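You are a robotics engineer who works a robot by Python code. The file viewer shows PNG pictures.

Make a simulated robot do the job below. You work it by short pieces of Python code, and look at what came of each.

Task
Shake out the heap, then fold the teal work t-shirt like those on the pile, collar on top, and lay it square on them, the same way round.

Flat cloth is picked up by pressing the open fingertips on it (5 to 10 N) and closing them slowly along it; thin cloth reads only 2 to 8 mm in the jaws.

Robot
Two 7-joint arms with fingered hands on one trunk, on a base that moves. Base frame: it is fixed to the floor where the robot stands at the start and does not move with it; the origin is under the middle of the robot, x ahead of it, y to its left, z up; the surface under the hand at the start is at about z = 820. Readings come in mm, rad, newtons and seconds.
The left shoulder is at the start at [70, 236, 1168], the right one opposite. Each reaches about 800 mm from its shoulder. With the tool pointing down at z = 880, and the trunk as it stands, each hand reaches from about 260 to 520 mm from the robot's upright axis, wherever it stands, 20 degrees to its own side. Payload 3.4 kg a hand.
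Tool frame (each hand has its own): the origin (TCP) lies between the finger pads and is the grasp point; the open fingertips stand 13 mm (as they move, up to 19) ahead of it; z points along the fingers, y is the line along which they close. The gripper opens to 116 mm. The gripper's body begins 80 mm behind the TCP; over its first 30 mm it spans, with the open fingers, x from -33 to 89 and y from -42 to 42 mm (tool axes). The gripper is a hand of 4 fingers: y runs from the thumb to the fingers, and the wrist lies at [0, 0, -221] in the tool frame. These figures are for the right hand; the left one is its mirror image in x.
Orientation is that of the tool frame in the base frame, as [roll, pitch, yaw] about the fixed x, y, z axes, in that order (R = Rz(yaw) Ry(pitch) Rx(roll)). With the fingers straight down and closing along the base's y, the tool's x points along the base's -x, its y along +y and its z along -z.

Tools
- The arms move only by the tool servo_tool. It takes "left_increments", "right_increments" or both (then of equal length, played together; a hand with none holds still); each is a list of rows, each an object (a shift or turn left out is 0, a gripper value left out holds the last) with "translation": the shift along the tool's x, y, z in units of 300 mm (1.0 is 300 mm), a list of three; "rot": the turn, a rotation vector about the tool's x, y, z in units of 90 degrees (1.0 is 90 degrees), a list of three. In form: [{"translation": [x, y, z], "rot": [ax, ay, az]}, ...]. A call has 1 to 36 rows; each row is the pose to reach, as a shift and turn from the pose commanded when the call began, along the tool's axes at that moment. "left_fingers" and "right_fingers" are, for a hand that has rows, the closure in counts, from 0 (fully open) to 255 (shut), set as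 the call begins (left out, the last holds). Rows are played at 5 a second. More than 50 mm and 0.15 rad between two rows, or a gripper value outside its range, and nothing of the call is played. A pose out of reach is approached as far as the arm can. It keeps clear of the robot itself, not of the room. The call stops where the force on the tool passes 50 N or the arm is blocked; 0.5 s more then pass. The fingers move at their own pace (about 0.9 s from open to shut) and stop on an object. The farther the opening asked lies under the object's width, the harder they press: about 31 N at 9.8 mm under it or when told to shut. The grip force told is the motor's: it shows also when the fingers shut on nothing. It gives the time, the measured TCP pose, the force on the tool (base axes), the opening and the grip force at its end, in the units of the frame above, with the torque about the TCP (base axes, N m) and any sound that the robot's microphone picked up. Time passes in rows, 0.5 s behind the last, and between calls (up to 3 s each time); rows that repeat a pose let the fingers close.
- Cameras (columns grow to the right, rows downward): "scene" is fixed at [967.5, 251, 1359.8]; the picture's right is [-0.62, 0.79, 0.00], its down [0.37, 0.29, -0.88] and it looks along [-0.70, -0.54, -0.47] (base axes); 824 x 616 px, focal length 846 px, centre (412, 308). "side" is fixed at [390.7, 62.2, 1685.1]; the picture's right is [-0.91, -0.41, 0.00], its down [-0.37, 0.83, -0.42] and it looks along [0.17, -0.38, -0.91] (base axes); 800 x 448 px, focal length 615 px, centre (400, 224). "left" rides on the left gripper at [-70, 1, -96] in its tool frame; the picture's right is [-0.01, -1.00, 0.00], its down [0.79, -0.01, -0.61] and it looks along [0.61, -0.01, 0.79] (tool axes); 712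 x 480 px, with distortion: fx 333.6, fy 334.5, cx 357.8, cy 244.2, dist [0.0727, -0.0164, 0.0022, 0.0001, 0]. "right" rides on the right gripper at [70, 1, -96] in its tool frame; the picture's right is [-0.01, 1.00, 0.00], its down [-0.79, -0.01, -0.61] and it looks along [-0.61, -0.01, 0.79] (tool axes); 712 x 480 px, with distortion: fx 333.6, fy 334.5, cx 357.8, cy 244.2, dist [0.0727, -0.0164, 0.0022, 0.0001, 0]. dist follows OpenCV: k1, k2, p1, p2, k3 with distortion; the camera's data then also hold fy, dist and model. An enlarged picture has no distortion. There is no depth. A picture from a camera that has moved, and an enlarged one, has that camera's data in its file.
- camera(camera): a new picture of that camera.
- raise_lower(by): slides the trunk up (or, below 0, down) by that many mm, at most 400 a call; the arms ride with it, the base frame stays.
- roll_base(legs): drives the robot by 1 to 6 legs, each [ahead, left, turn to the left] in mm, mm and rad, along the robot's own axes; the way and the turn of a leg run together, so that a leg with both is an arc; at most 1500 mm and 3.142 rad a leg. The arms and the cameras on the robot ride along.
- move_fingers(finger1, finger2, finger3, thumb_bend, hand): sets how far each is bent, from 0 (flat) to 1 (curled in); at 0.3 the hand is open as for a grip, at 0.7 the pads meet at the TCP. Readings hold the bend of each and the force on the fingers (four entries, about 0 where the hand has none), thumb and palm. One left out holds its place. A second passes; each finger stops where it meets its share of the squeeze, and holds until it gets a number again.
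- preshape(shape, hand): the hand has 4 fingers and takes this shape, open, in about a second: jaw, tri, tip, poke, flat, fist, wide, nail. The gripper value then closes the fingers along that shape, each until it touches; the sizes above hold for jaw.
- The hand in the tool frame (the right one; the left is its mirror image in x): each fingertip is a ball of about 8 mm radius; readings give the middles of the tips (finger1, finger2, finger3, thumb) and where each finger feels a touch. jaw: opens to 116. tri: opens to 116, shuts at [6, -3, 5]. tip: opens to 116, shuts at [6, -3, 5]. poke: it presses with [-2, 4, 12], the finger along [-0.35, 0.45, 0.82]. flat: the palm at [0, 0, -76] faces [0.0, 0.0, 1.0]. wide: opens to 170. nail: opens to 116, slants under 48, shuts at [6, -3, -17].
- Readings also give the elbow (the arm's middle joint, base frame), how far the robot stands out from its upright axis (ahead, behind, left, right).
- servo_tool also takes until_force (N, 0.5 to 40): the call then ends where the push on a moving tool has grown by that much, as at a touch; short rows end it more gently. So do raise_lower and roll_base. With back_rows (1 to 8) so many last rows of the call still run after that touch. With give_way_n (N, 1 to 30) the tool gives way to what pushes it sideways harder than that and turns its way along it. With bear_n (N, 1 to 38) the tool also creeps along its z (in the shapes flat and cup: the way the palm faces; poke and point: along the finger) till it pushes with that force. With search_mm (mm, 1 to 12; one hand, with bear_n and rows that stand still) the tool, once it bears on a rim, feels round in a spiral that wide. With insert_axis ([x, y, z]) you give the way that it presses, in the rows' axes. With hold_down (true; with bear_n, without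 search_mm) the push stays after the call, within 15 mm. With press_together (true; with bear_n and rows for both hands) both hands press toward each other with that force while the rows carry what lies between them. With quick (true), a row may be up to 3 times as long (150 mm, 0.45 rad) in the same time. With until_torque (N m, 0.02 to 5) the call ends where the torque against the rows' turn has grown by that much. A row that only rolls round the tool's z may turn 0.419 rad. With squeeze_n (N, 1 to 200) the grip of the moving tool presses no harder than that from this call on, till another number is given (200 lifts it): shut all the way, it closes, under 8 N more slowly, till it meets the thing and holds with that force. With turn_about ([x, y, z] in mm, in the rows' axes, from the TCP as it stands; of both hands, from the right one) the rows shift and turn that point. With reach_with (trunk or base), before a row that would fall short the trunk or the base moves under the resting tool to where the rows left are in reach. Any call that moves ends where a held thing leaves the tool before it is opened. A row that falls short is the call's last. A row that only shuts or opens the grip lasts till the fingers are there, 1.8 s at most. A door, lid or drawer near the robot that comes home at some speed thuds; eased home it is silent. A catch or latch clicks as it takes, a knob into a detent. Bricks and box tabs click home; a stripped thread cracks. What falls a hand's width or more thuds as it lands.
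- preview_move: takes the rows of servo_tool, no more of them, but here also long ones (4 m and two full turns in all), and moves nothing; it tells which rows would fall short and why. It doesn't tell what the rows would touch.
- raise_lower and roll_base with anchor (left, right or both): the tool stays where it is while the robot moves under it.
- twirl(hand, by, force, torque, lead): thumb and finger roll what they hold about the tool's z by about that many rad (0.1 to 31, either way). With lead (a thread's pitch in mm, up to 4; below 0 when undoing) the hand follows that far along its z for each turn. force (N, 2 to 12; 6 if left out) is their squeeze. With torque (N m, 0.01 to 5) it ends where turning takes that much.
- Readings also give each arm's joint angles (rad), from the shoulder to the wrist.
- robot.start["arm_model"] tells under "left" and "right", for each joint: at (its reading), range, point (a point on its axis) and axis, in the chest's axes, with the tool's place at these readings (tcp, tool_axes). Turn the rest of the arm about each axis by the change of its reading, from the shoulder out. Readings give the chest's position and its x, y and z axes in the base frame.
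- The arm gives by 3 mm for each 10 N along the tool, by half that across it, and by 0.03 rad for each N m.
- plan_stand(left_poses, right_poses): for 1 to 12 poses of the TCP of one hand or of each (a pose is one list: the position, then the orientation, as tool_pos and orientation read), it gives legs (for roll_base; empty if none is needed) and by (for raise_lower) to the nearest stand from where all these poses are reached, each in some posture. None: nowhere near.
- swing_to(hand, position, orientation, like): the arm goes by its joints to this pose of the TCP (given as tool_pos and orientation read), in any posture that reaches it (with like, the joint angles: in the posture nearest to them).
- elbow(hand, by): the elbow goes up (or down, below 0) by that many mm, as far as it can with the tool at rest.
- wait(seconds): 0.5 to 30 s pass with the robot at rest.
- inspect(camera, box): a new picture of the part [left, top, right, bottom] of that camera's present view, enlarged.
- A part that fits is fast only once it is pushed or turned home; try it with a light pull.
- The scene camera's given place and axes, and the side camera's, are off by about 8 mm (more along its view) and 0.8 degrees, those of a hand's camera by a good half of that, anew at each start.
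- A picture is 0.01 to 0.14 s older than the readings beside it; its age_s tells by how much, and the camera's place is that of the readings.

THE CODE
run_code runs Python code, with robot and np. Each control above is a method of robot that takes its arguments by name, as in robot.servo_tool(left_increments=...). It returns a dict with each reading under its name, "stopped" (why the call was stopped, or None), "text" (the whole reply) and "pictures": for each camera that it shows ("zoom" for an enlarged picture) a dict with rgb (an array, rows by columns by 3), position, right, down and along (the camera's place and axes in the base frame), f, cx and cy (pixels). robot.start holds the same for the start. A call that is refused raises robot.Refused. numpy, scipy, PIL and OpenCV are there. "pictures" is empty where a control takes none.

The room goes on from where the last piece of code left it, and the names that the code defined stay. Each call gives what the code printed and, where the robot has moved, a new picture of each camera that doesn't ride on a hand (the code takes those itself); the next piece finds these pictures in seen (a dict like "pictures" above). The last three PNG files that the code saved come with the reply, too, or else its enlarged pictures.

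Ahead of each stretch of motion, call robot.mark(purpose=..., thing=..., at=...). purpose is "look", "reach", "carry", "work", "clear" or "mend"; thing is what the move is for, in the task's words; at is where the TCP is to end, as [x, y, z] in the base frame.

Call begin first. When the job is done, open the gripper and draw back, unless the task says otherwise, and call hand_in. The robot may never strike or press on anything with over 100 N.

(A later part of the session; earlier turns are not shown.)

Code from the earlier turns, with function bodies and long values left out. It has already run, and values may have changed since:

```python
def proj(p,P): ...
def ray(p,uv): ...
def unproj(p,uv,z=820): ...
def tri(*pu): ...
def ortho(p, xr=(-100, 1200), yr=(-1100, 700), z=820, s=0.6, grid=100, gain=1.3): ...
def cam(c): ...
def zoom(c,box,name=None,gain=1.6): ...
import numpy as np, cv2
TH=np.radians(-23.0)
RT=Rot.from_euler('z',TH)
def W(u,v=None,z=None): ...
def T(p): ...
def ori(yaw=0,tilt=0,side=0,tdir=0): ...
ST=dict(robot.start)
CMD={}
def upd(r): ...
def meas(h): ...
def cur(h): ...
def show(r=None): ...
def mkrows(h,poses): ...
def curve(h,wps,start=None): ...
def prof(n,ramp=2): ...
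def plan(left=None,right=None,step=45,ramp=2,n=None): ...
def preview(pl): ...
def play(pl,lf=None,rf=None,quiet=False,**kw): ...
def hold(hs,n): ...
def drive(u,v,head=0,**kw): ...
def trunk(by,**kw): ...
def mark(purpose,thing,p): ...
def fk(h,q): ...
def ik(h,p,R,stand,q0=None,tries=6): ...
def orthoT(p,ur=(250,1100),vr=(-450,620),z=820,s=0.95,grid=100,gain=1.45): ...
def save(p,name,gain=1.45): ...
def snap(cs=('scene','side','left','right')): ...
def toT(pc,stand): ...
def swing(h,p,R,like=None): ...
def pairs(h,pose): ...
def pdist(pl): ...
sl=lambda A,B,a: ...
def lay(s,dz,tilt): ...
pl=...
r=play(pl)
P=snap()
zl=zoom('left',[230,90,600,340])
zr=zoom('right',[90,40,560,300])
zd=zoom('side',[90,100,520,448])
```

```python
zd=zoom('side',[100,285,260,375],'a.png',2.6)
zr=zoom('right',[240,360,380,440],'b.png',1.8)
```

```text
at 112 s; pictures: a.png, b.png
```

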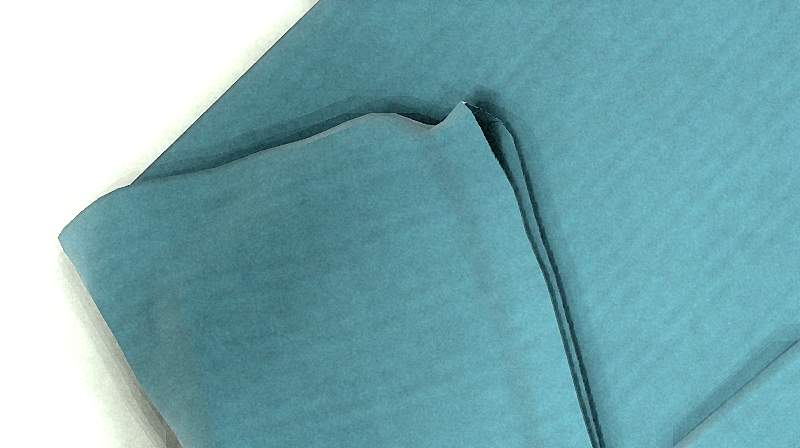

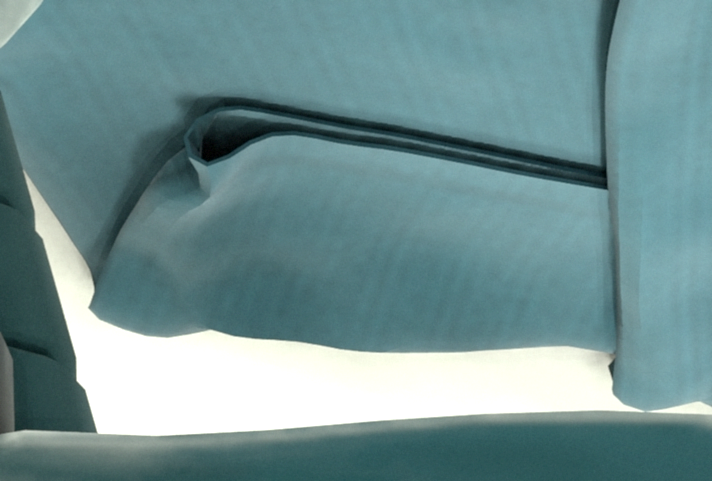

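```python
for n,pu in {'top':[(zd,(465,103)),(zr,(205,163))],'low':[(zd,(505,122)),(zr,(232,108))],'foldend':[(zd,(60,238)),(zr,(90,308))]}.items():
    X,e=tri(*pu); print(n,T(X).round(),e)
for uv in[(385,113),(250,155),(130,187)]: print(T(unproj(zd,uv,835)).round())
pl=plan(left=[((700,330,960),ori(-15,0)),((738,284,900),ori(-25,0))],step=35)
r=preview(pl)
if 'every row' in r['text']:
    mark('mend','teal t-shirt hem corner',(738,284,840))
    r=play(pl,lf=155)
    P=snap(); save(P['left'],'a.png',1.5)
```

```text
top [725. 250. 841.] [0.8, 0.8]
low [719. 246. 827.] [0.8, 0.8]
foldend [779. 359. 827.] [1.2, 1.2]
[742. 269. 835.]
[757. 305. 835.]
[772. 335. 835.]
9 rows; every row is in reach
left fingertips at the last pose, as now bent (base frame): [[786.0, 5.0, 895.0], [757.0, -19.0, 895.0], [793.0, -59.0, 895.0], [821.0, -33.0, 895.0]]
t 115.6 stop None base [187. 158.] 0.5 chest z 1258.4
  left [737.3 283.3 899.9] z [-0.  0. -1.] y [-0.91  0.42  0.  ] F [1.8 2.2 0.8] w 45.4 g 0.0 ff [0.0, 0.0, 0.0, 0.1, 0.1, 0.0] 
     q [ 1.47  0.38 -1.87  1.18 -1.53  1.23  0.37] elb [ 515.  469. 1224.]
  right [ 609.6 -131.5 1009.5] z [-0.01 -0.   -1.  ] y [-1.   -0.    0.01] F [1.3 1.4 2.1] w 36.3 g 0.1 ff [0.1, 0.1, 0.0, 0.0, 0.0, 0.0] 
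     q [ 1.93  1.2  -2.06  2.03  1.62 -1.38 -2.34] elb [ 380. -325. 1289.]
at 116 s; pictures: scene, side, a.png
```

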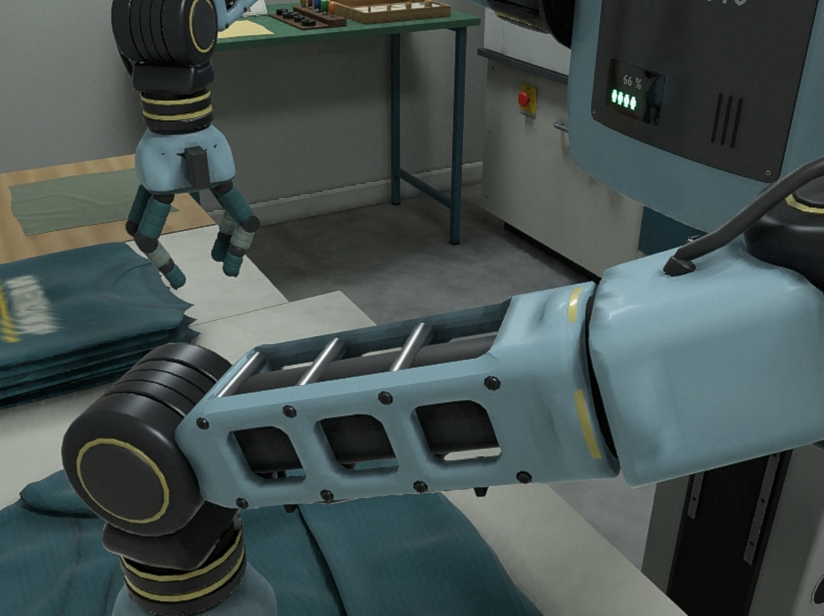

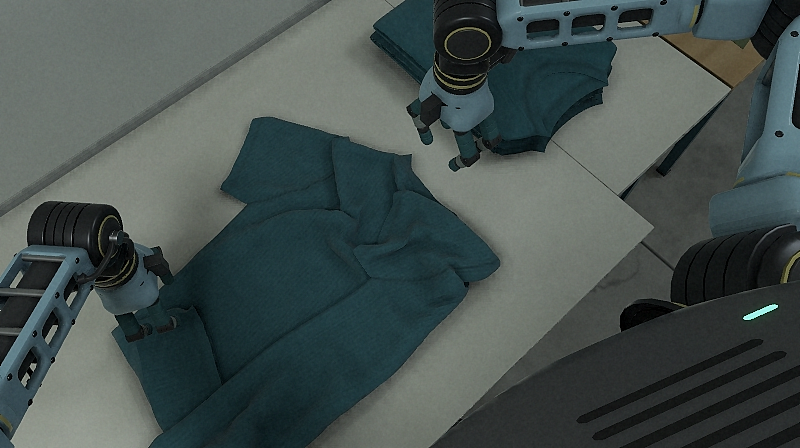

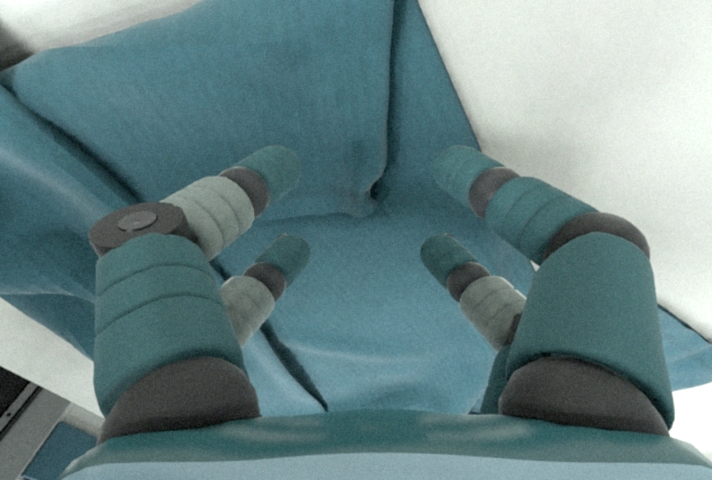

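```python
pL=P['left']; p0,R0=cur('left')
for uv,z in[((376,213),840),((388,160),835),((391,90),835),((300,215),830)]:
    X=unproj(pL,uv,z); print(T(X).round(),R0.inv().apply(X-p0).round())
def grip(lf=None,rf=None,**kw):
    a={}
    if lf is not None: a.update(left_increments=[{}],left_fingers=int(lf))
    if rf is not None: a.update(right_increments=[{}],right_fingers=int(rf))
    r=upd(robot.servo_tool(**a,**kw))
    if 'bear_n' in kw or r['stopped']: CMD.clear()
    show(); return r
```

```text
[734. 253. 840.] [30. -9. 60.]
[750. 277. 835.] [  1. -14.  65.]
[763. 307. 835.] [-31. -13.  65.]
[690. 264. 830.] [38. 35. 70.]
at 116 s; pictures: none, as the robot has not moved
```

```python
tgt=T(p0+R0.apply([-5,-3,0])); tgt[2]=839
r=play(plan(left=[(tgt,None)],step=22),quiet=True)
r=grip(lf=255)
P=snap(); save(P['left'],'a.png',1.7)
```

```text
t 117.7 stop None base [187. 158.] 0.5 chest z 1258.4
  left [742.2 286.9 838.8] z [-0.  0. -1.] y [-0.91  0.42  0.  ] F [1.4 2.1 1.3] w 27.6 g 0.1 ff [0.0, 0.0, 0.1, 0.0, 0.1, 0.0] 
     q [ 1.34  0.29 -1.88  0.99 -1.55  1.14  0.29] elb [ 513.  447. 1189.]
  right [ 609.6 -131.6 1009.5] z [-0.01 -0.   -1.  ] y [-1.   -0.    0.01] F [1.8 1.9 2.2] w 36.3 g 0.1 ff [0.0, 0.0, 0.0, 0.0, 0.1, 0.1] 
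     q [ 1.93  1.2  -2.06  2.03  1.62 -1.38 -2.34] elb [ 380. -325. 1289.]
at 118 s; pictures: scene, side, a.png
```

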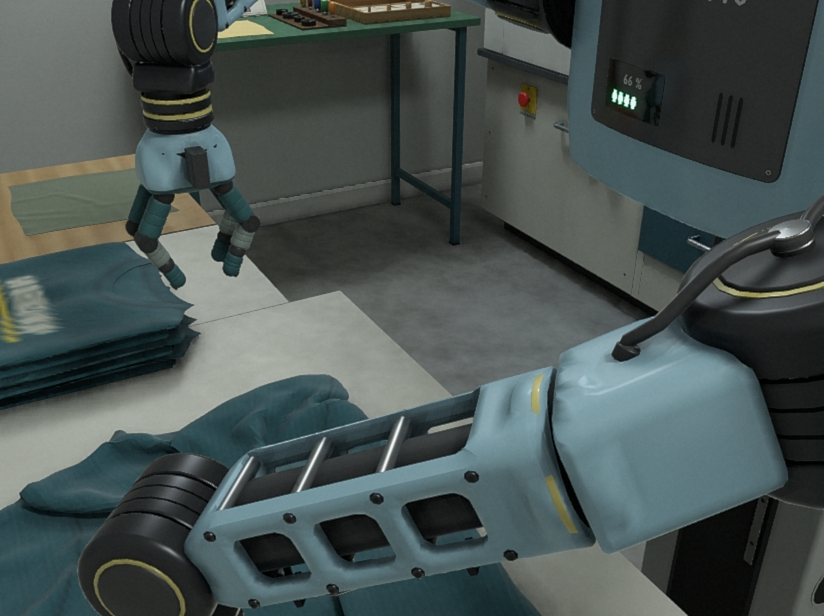

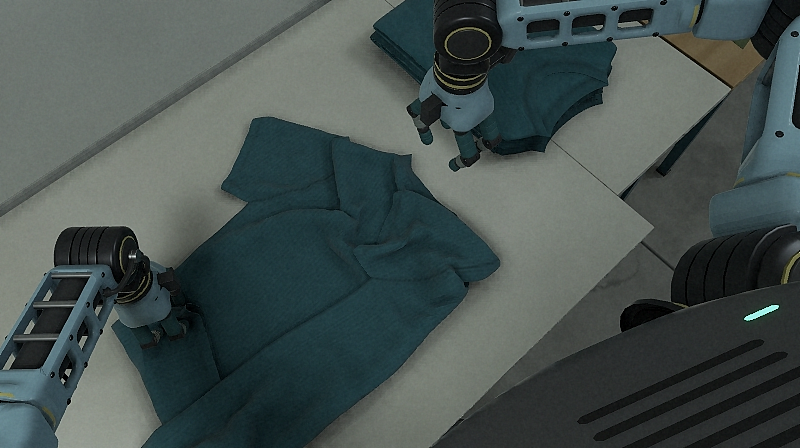

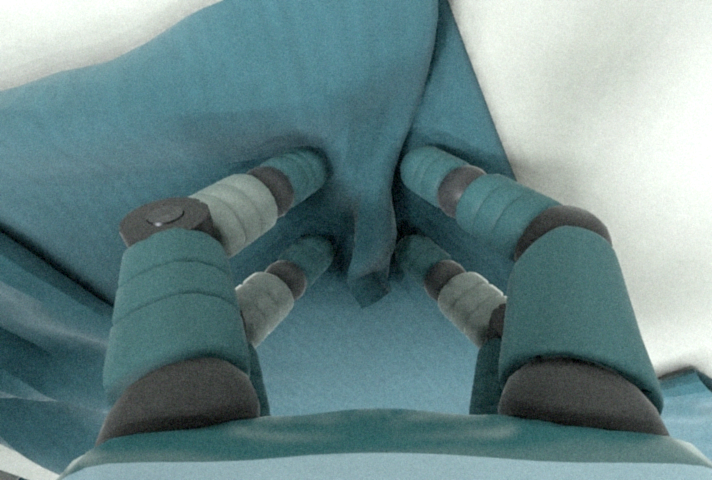

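```python
zl=zoom('left',[230,100,490,330],'a.png',2.2)
zd=zoom('side',[100,270,260,375],'b.png',2.8)
```

```text
at 119 s; pictures: a.png, b.png
```

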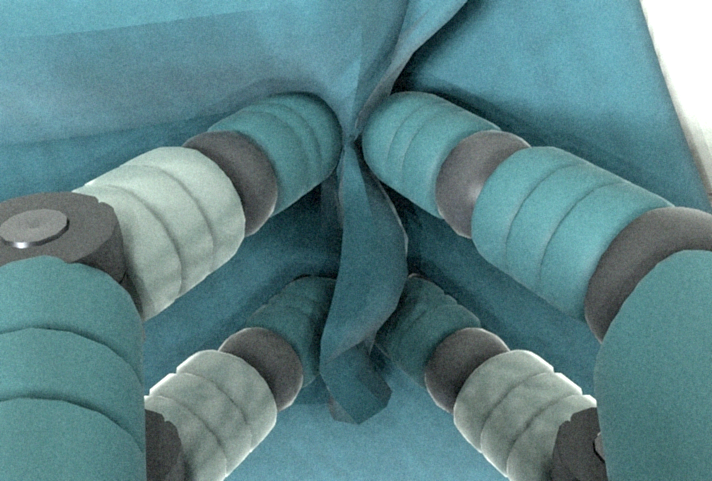

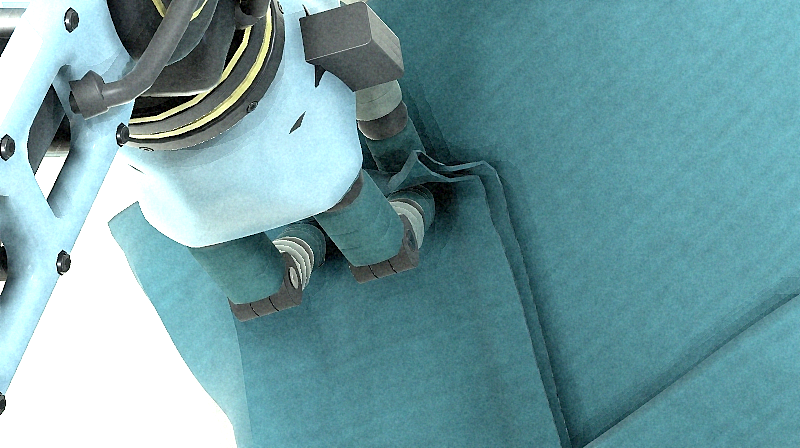

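```python
pl=plan(left=[((745,310,950),ori(-25,0)),((720,320,1250),ori(-12,30,tdir=-15)),((700,280,1540),ori(0,65,tdir=-25))],step=44)
r=preview(pl)
if 'every row' in r['text']:
    mark('work','teal t-shirt',(700,280,1540))
    r=play(pl)
    r=upd(robot.wait(seconds=1))
    P=snap(); save(P['left'],'a.png',1.4); save(P['right'],'b.png',1.4)
```

```text
19 rows; every row is in reach
left fingertips at the last pose, as now bent (base frame): [[760.0, -6.0, 1519.0], [742.0, -34.0, 1536.0], [751.0, -34.0, 1550.0], [771.0, -6.0, 1535.0]]
t 124.1 stop None base [187. 158.] 0.5 chest z 1258.6
  left [ 699.9  279.8 1539.5] z [ 0.82 -0.38 -0.43] y [-0.53 -0.22 -0.82] F [ 1.6  0.8 -2.5] w 0.0 g 31.1 ff [0.0, 0.0, 0.0, 0.1, 0.0, 0.0] 
     q [ 2.37  0.73 -1.34  1.52 -1.5   1.32  0.96] elb [ 403.  553. 1423.]
  right [ 609.7 -131.2 1009.6] z [-0.01 -0.   -1.  ] y [-1.   -0.    0.01] F [1.9 1.7 2. ] w 36.3 g 0.0 ff [0.0, 0.0, 0.0, 0.1, 0.1, 0.0] 
     q [ 1.93  1.19 -2.06  2.02  1.62 -1.38 -2.34] elb [ 380. -325. 1290.]
at 126 s; pictures: scene, side, a.png, b.png
```

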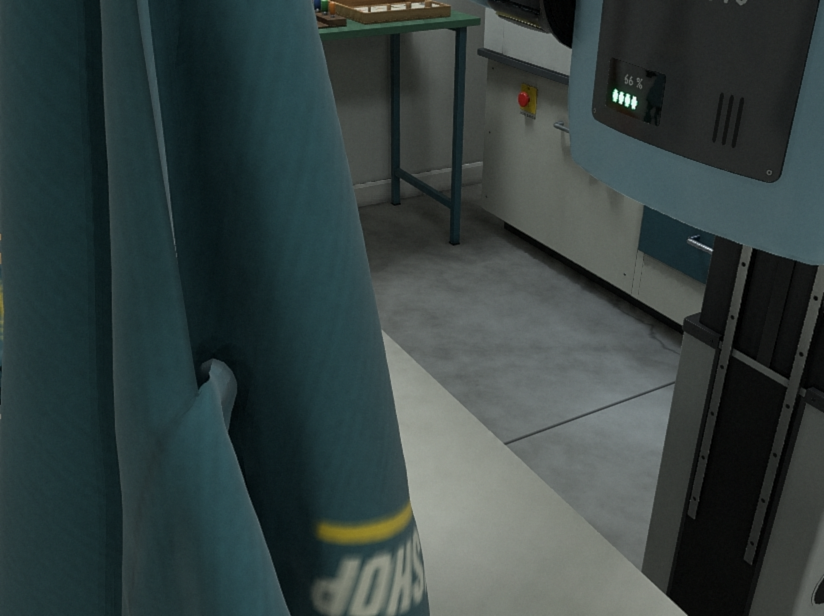

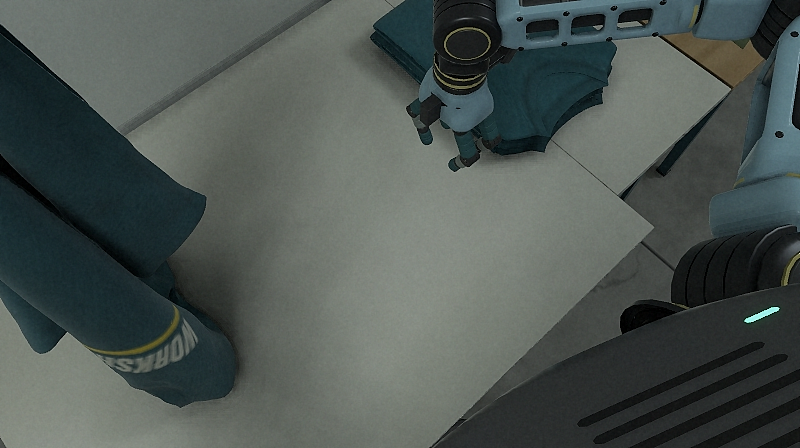

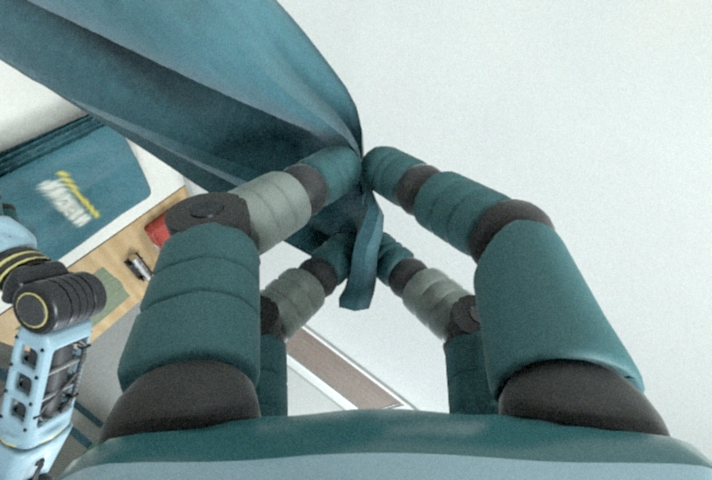

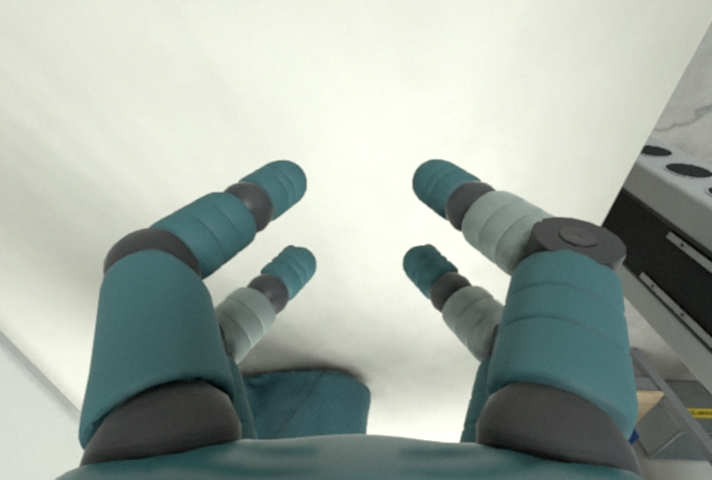

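```python
zd=zoom('side',[60,120,290,300],'a.png',3)
zl=zoom('left',[0,0,360,260],'b.png',1.6)
for z in (1150,1100,1050): print(z,T(unproj(P['side'],(205,197),z)).round(),T(unproj(P['side'],(150,275),z)).round())
```

```text
1150 [ 666.  164. 1150.] [ 634.  248. 1150.]
1100 [ 697.  160. 1100.] [ 662.  252. 1100.]
1050 [ 728.  155. 1050.] [ 690.  255. 1050.]
at 128 s; pictures: a.png, b.png
```

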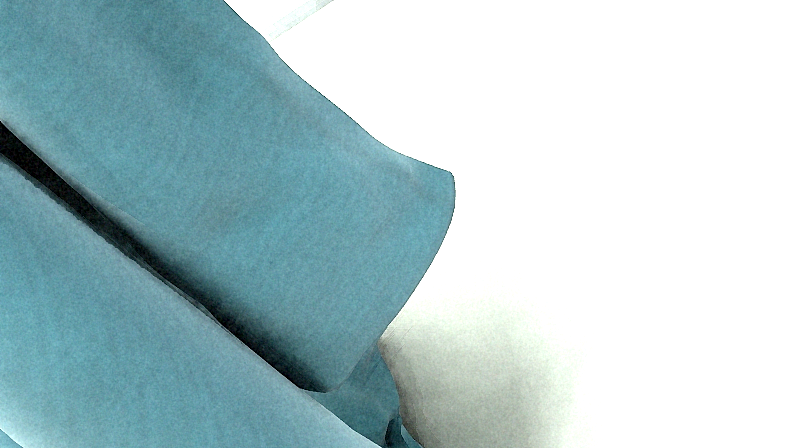

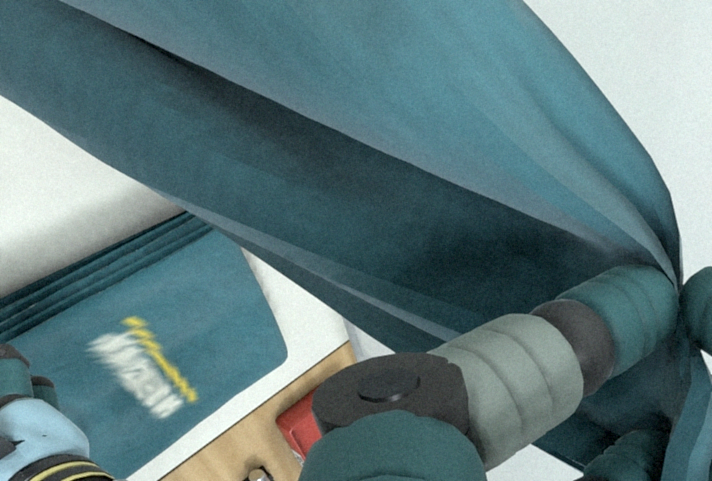

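```python
def standnow():
    s=ST; b=T([*s['robot x, y, heading'][:2],0]); return (b[0],b[1],np.degrees(s['robot x, y, heading'][2]-TH),s['chest position'][2])
stand=standnow(); qc=np.array(ST['right_joint angles'])
Rg=ori(-15,80,tdir=75)
for q0 in (qc,[1.2,0.9,-1.4,1.9,-1.3,0.4,0.5],[0.6,0.8,-0.9,1.9,-1.0,0.5,0.1]):
    e,q=ik('right',(660,30,1120),Rg,stand,q0=q0,tries=1); print(e,q,toT(fk('right',q)[2][3],stand).round())
    print('   ',[toT(fk('right',qc+(q-qc)*a)[0],stand).round().astype(int).tolist() for a in np.linspace(0,1,9)])
pl=plan(right=[((660,30,1120),Rg)],step=42); r=preview(pl)
```

```text
0.0 [ 0.51  1.22 -0.68  1.95  2.56 -0.73 -2.97] [ 336. -326. 1173.]
    [[611, -126, 1012], [604, -78, 1008], [598, -35, 1012], [597, 1, 1024], [600, 28, 1042], [608, 45, 1062], [622, 51, 1084], [640, 46, 1105], [661, 30, 1122]]
0.0 [ 0.84  1.3  -1.07  1.95 -0.36  0.68  0.01] [ 344. -332. 1205.]
    [[611, -126, 1012], [683, -110, 1015], [743, -92, 1039], [781, -69, 1077], [795, -43, 1117], [785, -16, 1149], [755, 10, 1163], [710, 28, 1154], [659, 32, 1123]]
0.0 [ 0.48  1.2  -0.64  1.95 -0.61  0.74  0.19] [ 336. -324. 1168.]
    [[611, -126, 1012], [690, -102, 1018], [754, -74, 1050], [791, -44, 1096], [800, -16, 1143], [783, 10, 1177], [748, 29, 1187], [704, 39, 1168], [660, 32, 1123]]
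14 rows; every row is in reach
right fingertips at the last pose, as now bent (base frame): [[600.0, -213.0, 1100.0], [604.0, -208.0, 1137.0], [644.0, -241.0, 1137.0], [640.0, -246.0, 1100.0]]
at 128 s; pictures: scene, side
```

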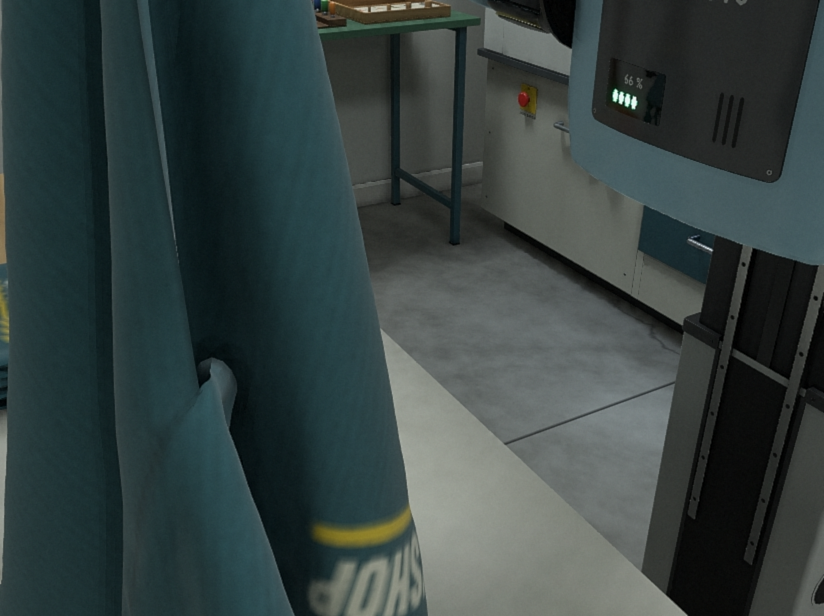

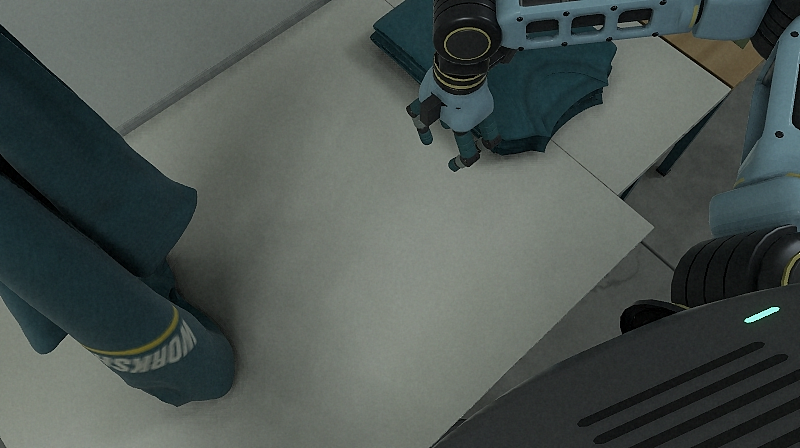

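```python
mark('reach','teal t-shirt hem corner',(700,170,1130))
r=swing('right',(665,35,1125),Rg,[0.84,1.25,-1.07,1.95,-0.4,0.68,0.01])
P=snap(); save(P['right'],'a.png',1.6)
zd=zoom('side',[60,120,290,300],'b.png',3)
```

```text
t 130.9 stop None base [187. 158.] 0.5 chest z 1257.6
  left [ 699.7  279.7 1539.5] z [ 0.82 -0.38 -0.43] y [-0.53 -0.22 -0.82] F [ 1.9  0.7 -2.3] w 0.0 g 31.8 ff [0.0, 0.1, 0.0, 0.1, 0.0, 0.1] 
     q [ 2.37  0.72 -1.33  1.51 -1.5   1.32  0.96] elb [ 403.  552. 1422.]
  right [ 664.9   34.3 1125.3] z [ 0.26  0.95 -0.17] y [-0.97  0.26  0.  ] F [1.6 4.9 0.8] w 36.7 g 0.1 ff [0.0, 0.1, 0.0, 0.0, 0.1, 0.0] 
     q [ 0.88  1.28 -1.09  1.95 -0.39  0.66  0.06] elb [ 348. -334. 1202.]
at 131 s; pictures: scene, side, a.png, b.png
```

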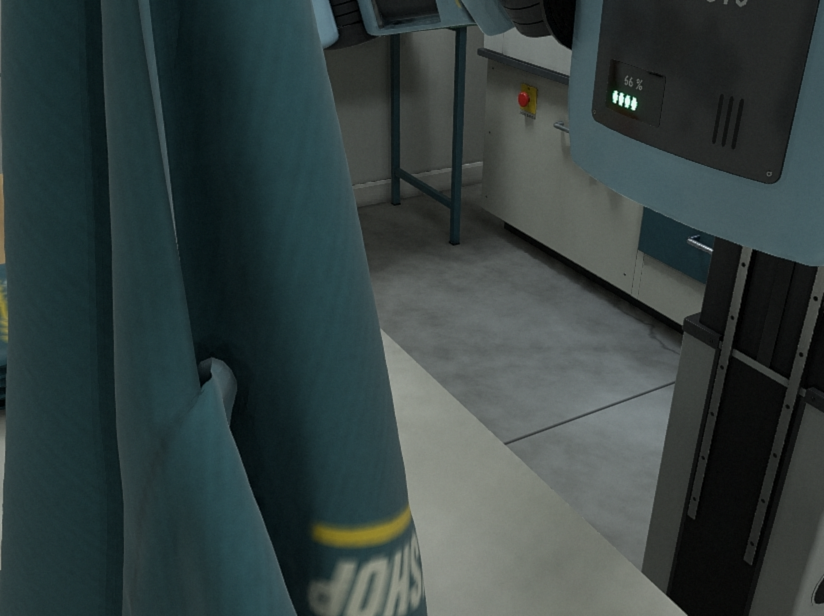

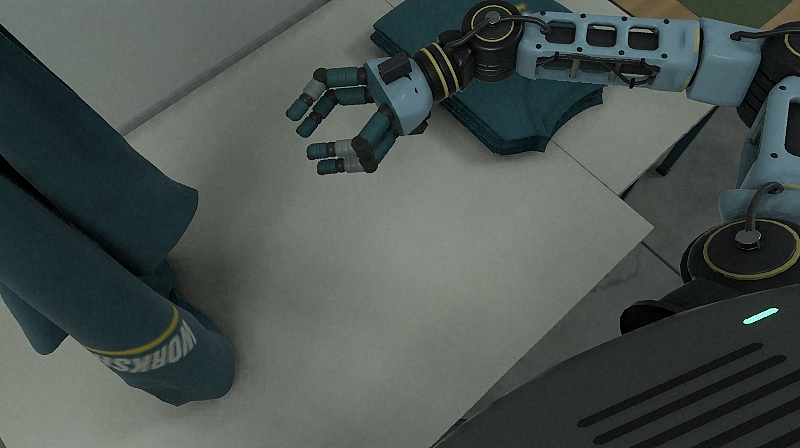

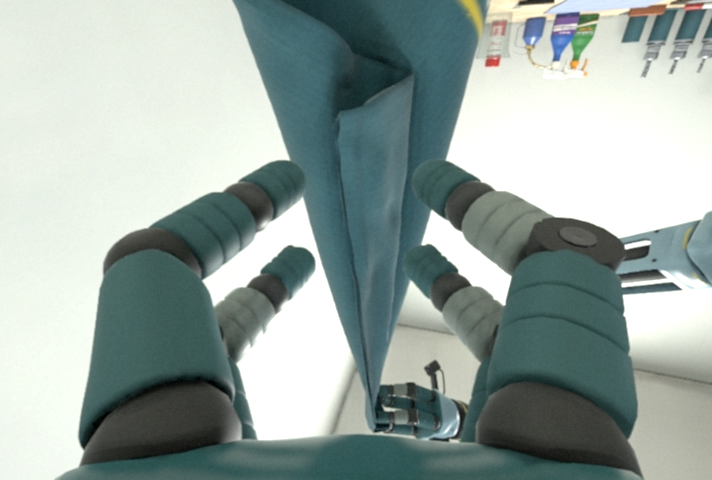

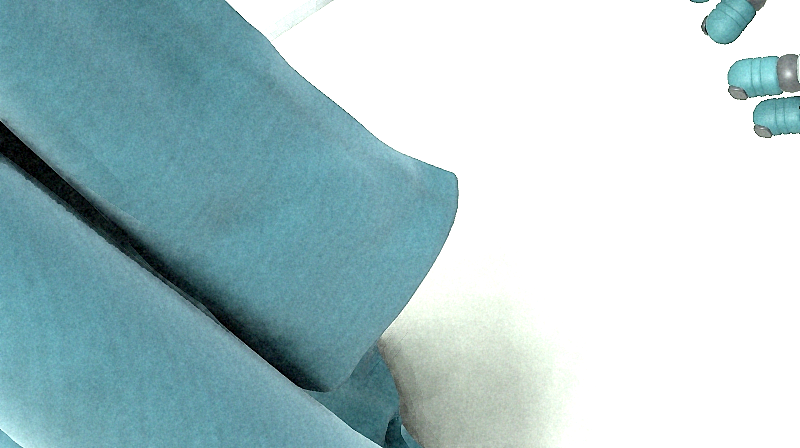

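```python
zr=zoom('right',[290,40,450,220],'a.png',2.2)
pr=P['right']
for n,pu in {'H1':[(zd,(455,176)),(pr,(340,112))],'fold':[(zd,(325,391)),(pr,(412,75))]}.items():
    X,e=tri(*pu); print(n,T(X).round(),e,np.linalg.norm(X-pairs('left',cur('left'))[0]).round())
```

```text
H1 [ 711.  161. 1099.] [1.0, 1.0] 457.0
fold [ 676.  258. 1080.] [1.1, 1.1] 466.0
at 131 s; pictures: a.png
```

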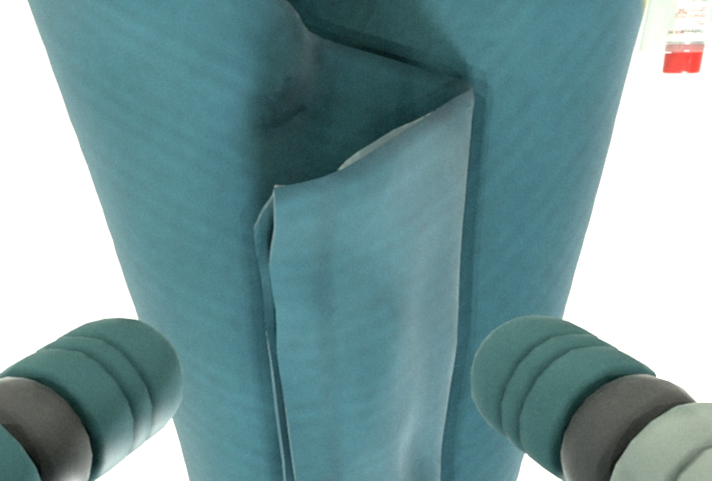

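```python
Rg=ori(15,75,tdir=105)
print((RT.inv()*Rg).as_matrix().round(2))
pl=plan(right=[((712,125,1138),Rg),((702,184,1127),Rg)],step=28)
r=preview(pl)
if 'every row' in r['text']:
    r=play(pl)
    P=snap(); save(P['right'],'a.png',1.6)
    zd=zoom('side',[90,130,280,280],'b.png',3)
```

```text
[[ 0.07 -0.97 -0.25]
 [-0.25 -0.26  0.93]
 [-0.97  0.   -0.26]]
11 rows; every row is in reach
right fingertips at the last pose, as now bent (base frame): [[693.0, -101.0, 1107.0], [694.0, -91.0, 1144.0], [745.0, -99.0, 1144.0], [744.0, -108.0, 1107.0]]
t 133.5 stop None base [187. 158.] 0.5 chest z 1257.6
  left [ 699.9  281.2 1539.3] z [ 0.82 -0.38 -0.42] y [-0.53 -0.22 -0.82] F [ 1.7  0.1 -2.4] w 0.0 g 31.0 ff [0.0, 0.0, 0.0, 0.1, 0.0, 0.0] 
     q [ 2.37  0.73 -1.33  1.52 -1.5   1.32  0.96] elb [ 403.  553. 1422.]
  right [ 702.3  184.8 1126.3] z [-0.25  0.93 -0.26] y [-0.97 -0.26  0.  ] F [1.  3.6 0.5] w 36.7 g 0.1 ff [0.0, 0.0, 0.0, 0.0, 0.0, 0.0] 
     q [ 1.23  0.51 -1.23  1.22 -0.65  1.2   0.16] elb [ 498. -188. 1181.]
at 134 s; pictures: scene, side, a.png, b.png
```

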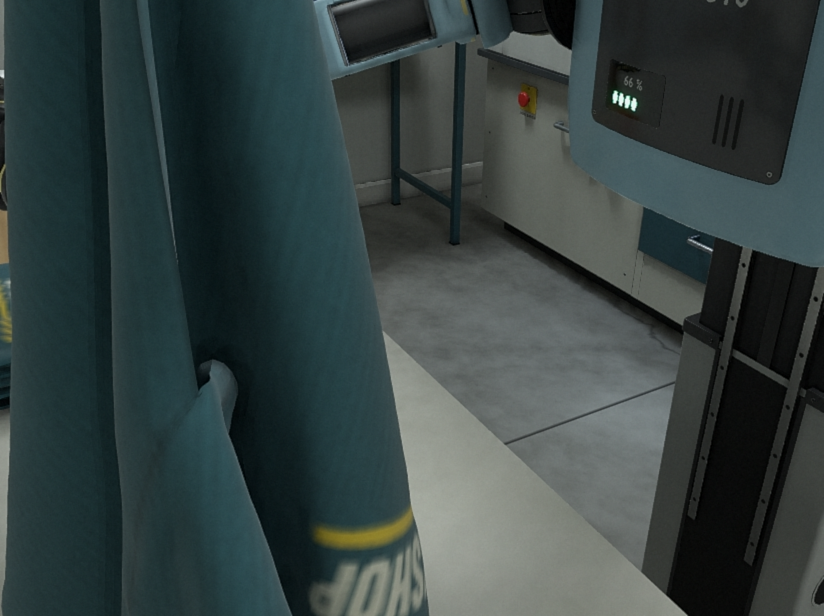

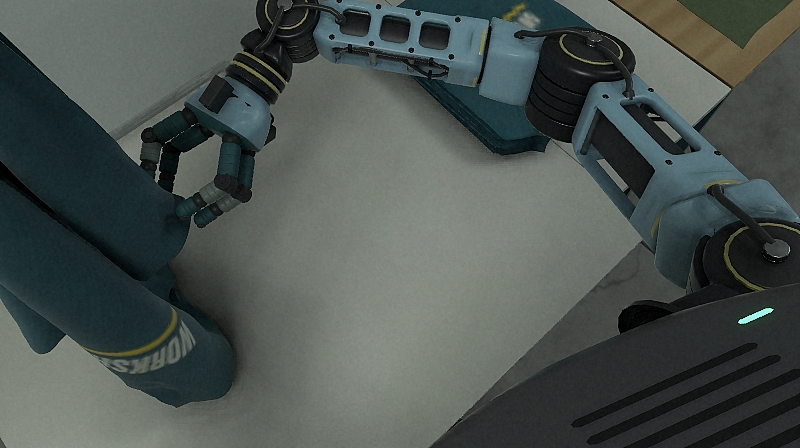

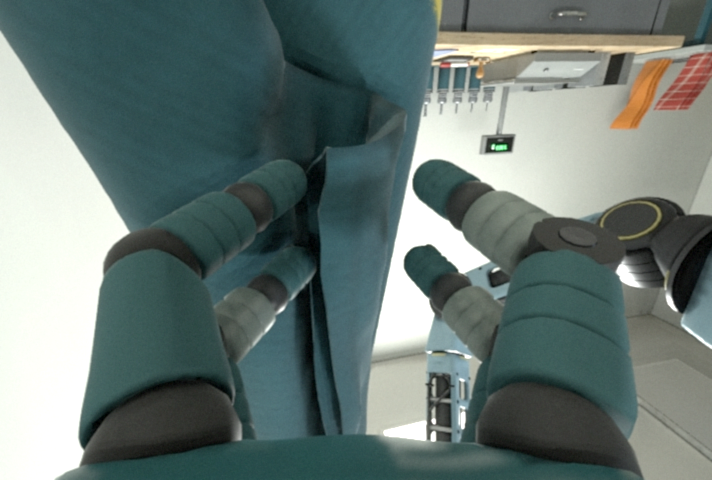

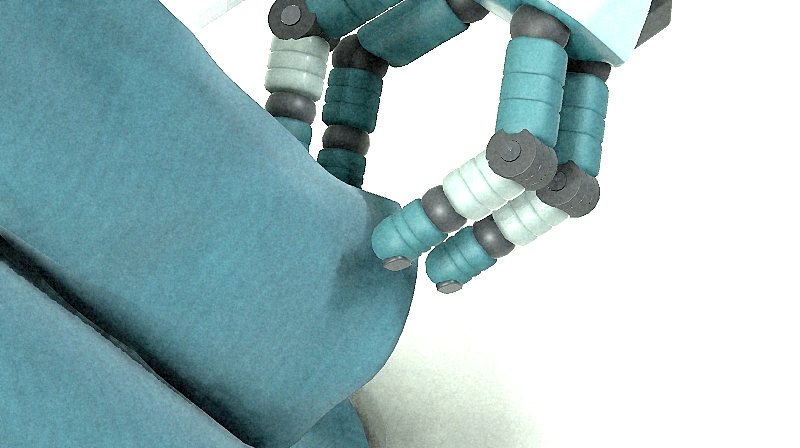

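```python
pr=P['right']; p0,R0=cur('right')
X,e=tri((zd,(402,206)),(pr,(327,147))); print(T(X).round(),e,R0.inv().apply(X-p0).round())
X,e=tri((zd,(318,170)),(pr,(318,235))); print(T(X).round(),e,R0.inv().apply(X-p0).round())
zr=zoom('right',[250,110,450,310],'a.png',2.4)
```

```text
[ 713.  176. 1095.] [0.9, 0.9] [33. -9. -2.]
[ 718.  191. 1130.] [2.5, 2.5] [ -3. -18.   2.]
at 134 s; pictures: a.png
```

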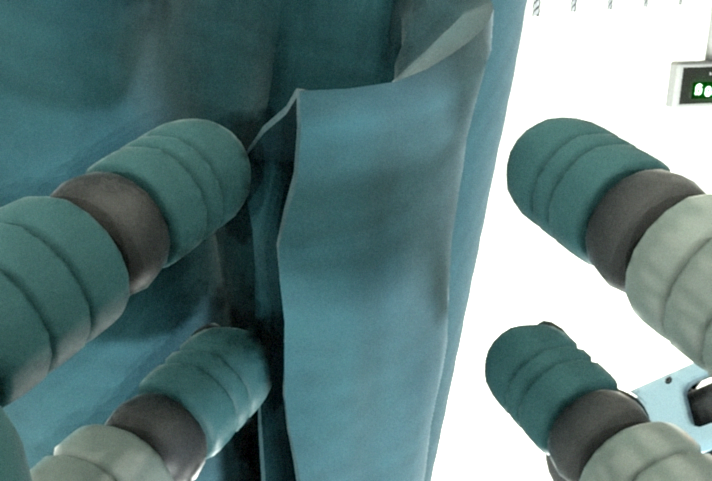

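```python
pl={'right':[(p0+R0.apply(d),R0) for d in([0,-8,-6],[1,-14,-2],[2,-14,8],[2,-11,16],[2,-8,19])]}
r=play(pl,rf=158)
P=snap(); save(P['right'],'a.png',1.8)
zd=zoom('side',[90,130,280,280],'b.png',3)
```

```text
t 135.9 stop None base [187. 158.] 0.5 chest z 1257.6
  left [ 699.9  281.2 1539.4] z [ 0.82 -0.38 -0.42] y [-0.53 -0.22 -0.82] F [ 1.7  0.7 -2.5] w 0.0 g 30.8 ff [0.0, 0.0, 0.0, 0.0, 0.1, 0.1] 
     q [ 2.37  0.73 -1.33  1.52 -1.5   1.32  0.96] elb [ 403.  553. 1422.]
  right [ 704.8  204.  1119.3] z [-0.25  0.93 -0.26] y [-0.97 -0.26  0.  ] F [1.4 3.1 0.5] w 43.7 g 0.0 ff [0.0, 0.1, 0.0, 0.0, 0.1, 0.0] 
     q [ 1.22  0.45 -1.24  1.18 -0.66  1.18  0.15] elb [ 504. -173. 1178.]
at 137 s; pictures: scene, side, a.png, b.png
```

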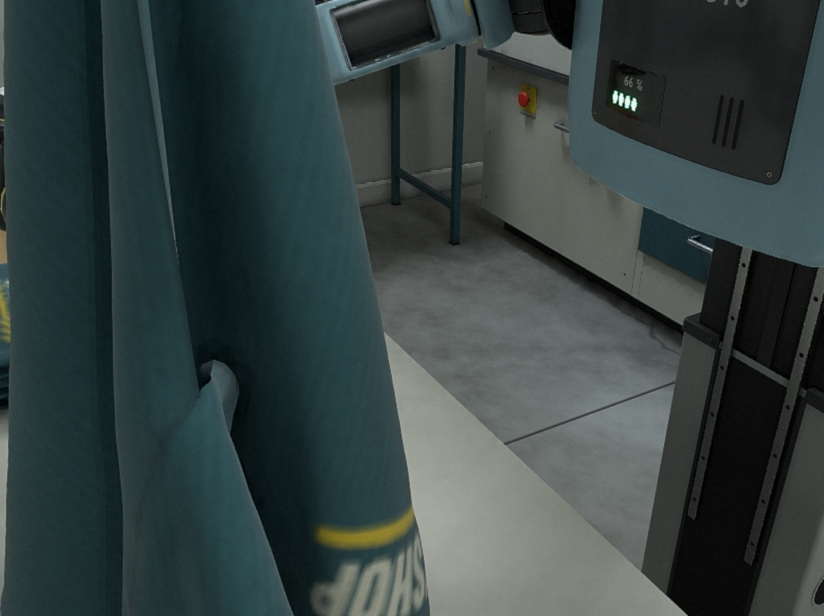

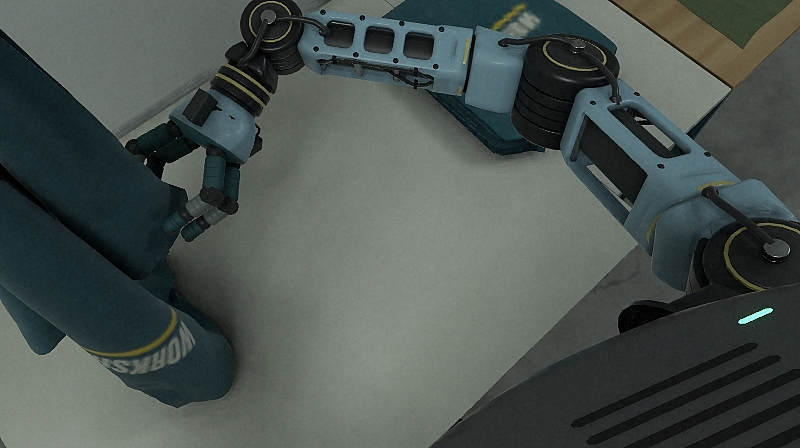

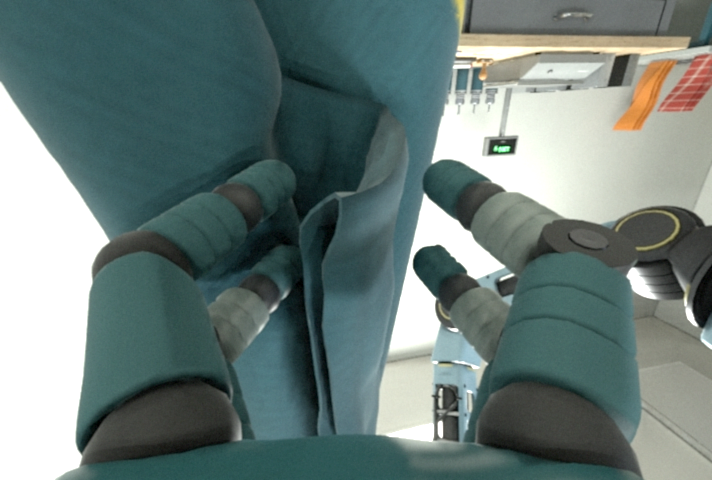

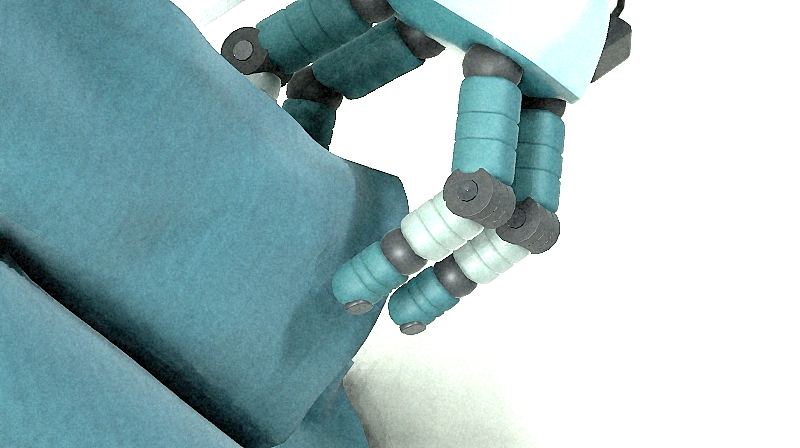

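```python
r=play(hold(['right'],8),rf=255)
zr=zoom('right',[250,110,450,310],'a.png',2.4)
RL=ori(0,70,tdir=-40); RR=ori(0,65)
Lp=np.array([760,358,1565.]); Ltcp=Lp-T(RL.apply([19,0,5])); Rp=np.array([760,-52,1552.]); Rtcp=Rp-T(RR.apply([-19,0,5]))
print(Ltcp,Rtcp)
R0=cur('right')[1]
pl=plan(left=[(Ltcp,RL)],right=[((720,70,1215),sl(R0,RR,0.3)),((745,-35,1390),sl(R0,RR,0.7)),(Rtcp,RR)],step=38)
print(pdist(pl)); r=preview(pl)
```

```text
t 140.2 stop None base [187. 159.] 0.5 chest z 1257.6
  left [ 699.7  281.5 1539.4] z [ 0.82 -0.38 -0.42] y [-0.53 -0.22 -0.82] F [ 1.9  1.  -2.1] w 0.0 g 31.3 ff [0.0, 0.0, 0.0, 0.0, 0.1, 0.1] 
     q [ 2.37  0.73 -1.33  1.52 -1.5   1.32  0.96] elb [ 403.  553. 1422.]
  right [ 704.9  204.5 1119.6] z [-0.25  0.93 -0.26] y [-0.97 -0.26  0.  ] F [1.7 3.5 0.6] w 0.0 g 31.5 ff [0.0, 0.0, 0.0, 0.0, 0.0, 0.1] 
     q [ 1.22  0.45 -1.24  1.18 -0.66  1.18  0.15] elb [ 504. -173. 1179.]
[ 762.55661326  374.85474676 1555.23366802] [ 755.46846106  -71.         1554.11309131]
[407, 401, 395, 390, 386, 382, 380, 378, 378, 378, 379, 381, 384, 388, 394, 401, 407, 410]
18 rows; every row is in reach
left fingertips at the last pose, as now bent (base frame): [[855.0, 53.0, 1534.0], [834.0, 32.0, 1559.0], [843.0, 33.0, 1568.0], [865.0, 53.0, 1547.0]]
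right fingertips at the last pose, as now bent (base frame): [[662.0, -377.0, 1543.0], [678.0, -343.0, 1542.0], [682.0, -344.0, 1555.0], [668.0, -380.0, 1557.0]]
at 141 s; pictures: scene, side, a.png
```

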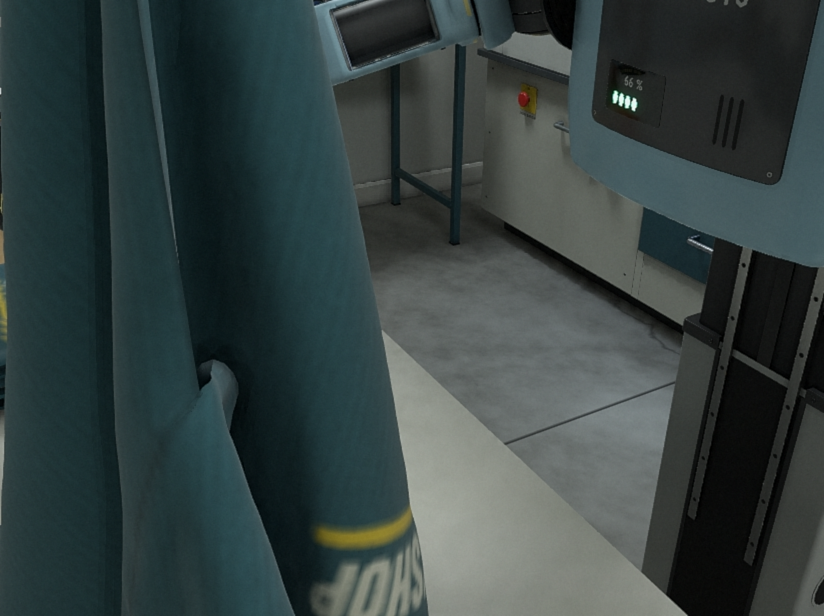

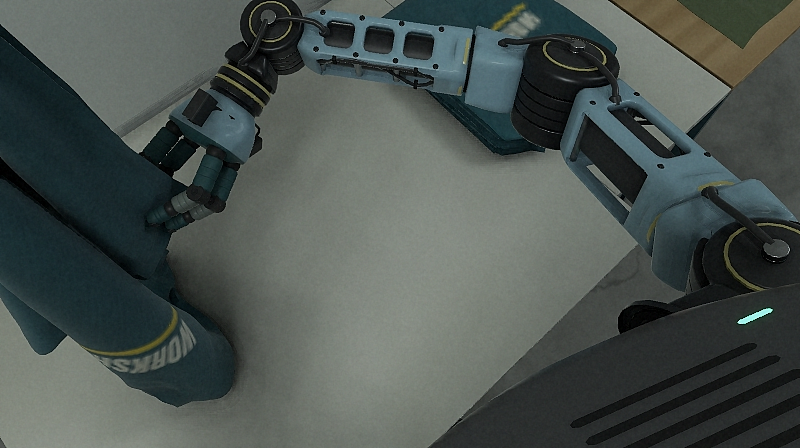

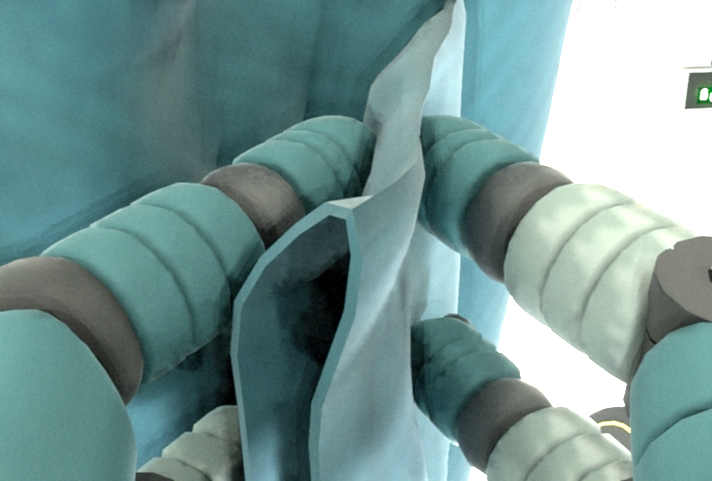

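```python
Ltcp=Ltcp+[0,4,0]; Rtcp=Rtcp+[0,-6,0]
pl=plan(left=[(Ltcp,RL)],right=[((720,70,1215),sl(R0,RR,0.3)),((745,-38,1390),sl(R0,RR,0.7)),(Rtcp,RR)],step=38)
seq=[(50,0,45),(50,0,45),(-25,0,-20),(50,0,45),(50,0,45),(-25,0,-20),(0,0,0),(0,0,0)]
pls={'left':[(W(Ltcp+d),RL) for d in seq],'right':[(W(Rtcp+d),RR) for d in seq]}
r=preview({h:pl[h]+pls[h] for h in pl})
if 'every row' in r['text']:
    mark('work','teal t-shirt (shake out)',Rtcp)
    r=play(pl)
    if not r['stopped']:
        r=play(pls,quick=True)
        r=upd(robot.wait(seconds=1.5))
    P=snap(); save(P['left'],'a.png',1.4); save(P['right'],'b.png',1.4)
```

```text
26 rows; left hand would fall short: row 19, 20, 22, 23 (row 19: the arm is stretched; short by 10.0 mm and 0.0 rad; another posture of the arm reaches the last pose; with reach_with the robot looks for a place from which the rows are in reach)
left fingertips at the last pose, as now bent (base frame): [[856.0, 57.0, 1534.0], [836.0, 35.0, 1559.0], [844.0, 37.0, 1568.0], [867.0, 57.0, 1547.0]]
right fingertips at the last pose, as now bent (base frame): [[660.0, -383.0, 1543.0], [675.0, -348.0, 1542.0], [680.0, -350.0, 1555.0], [666.0, -385.0, 1557.0]]
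at 141 s; pictures: scene, side
```

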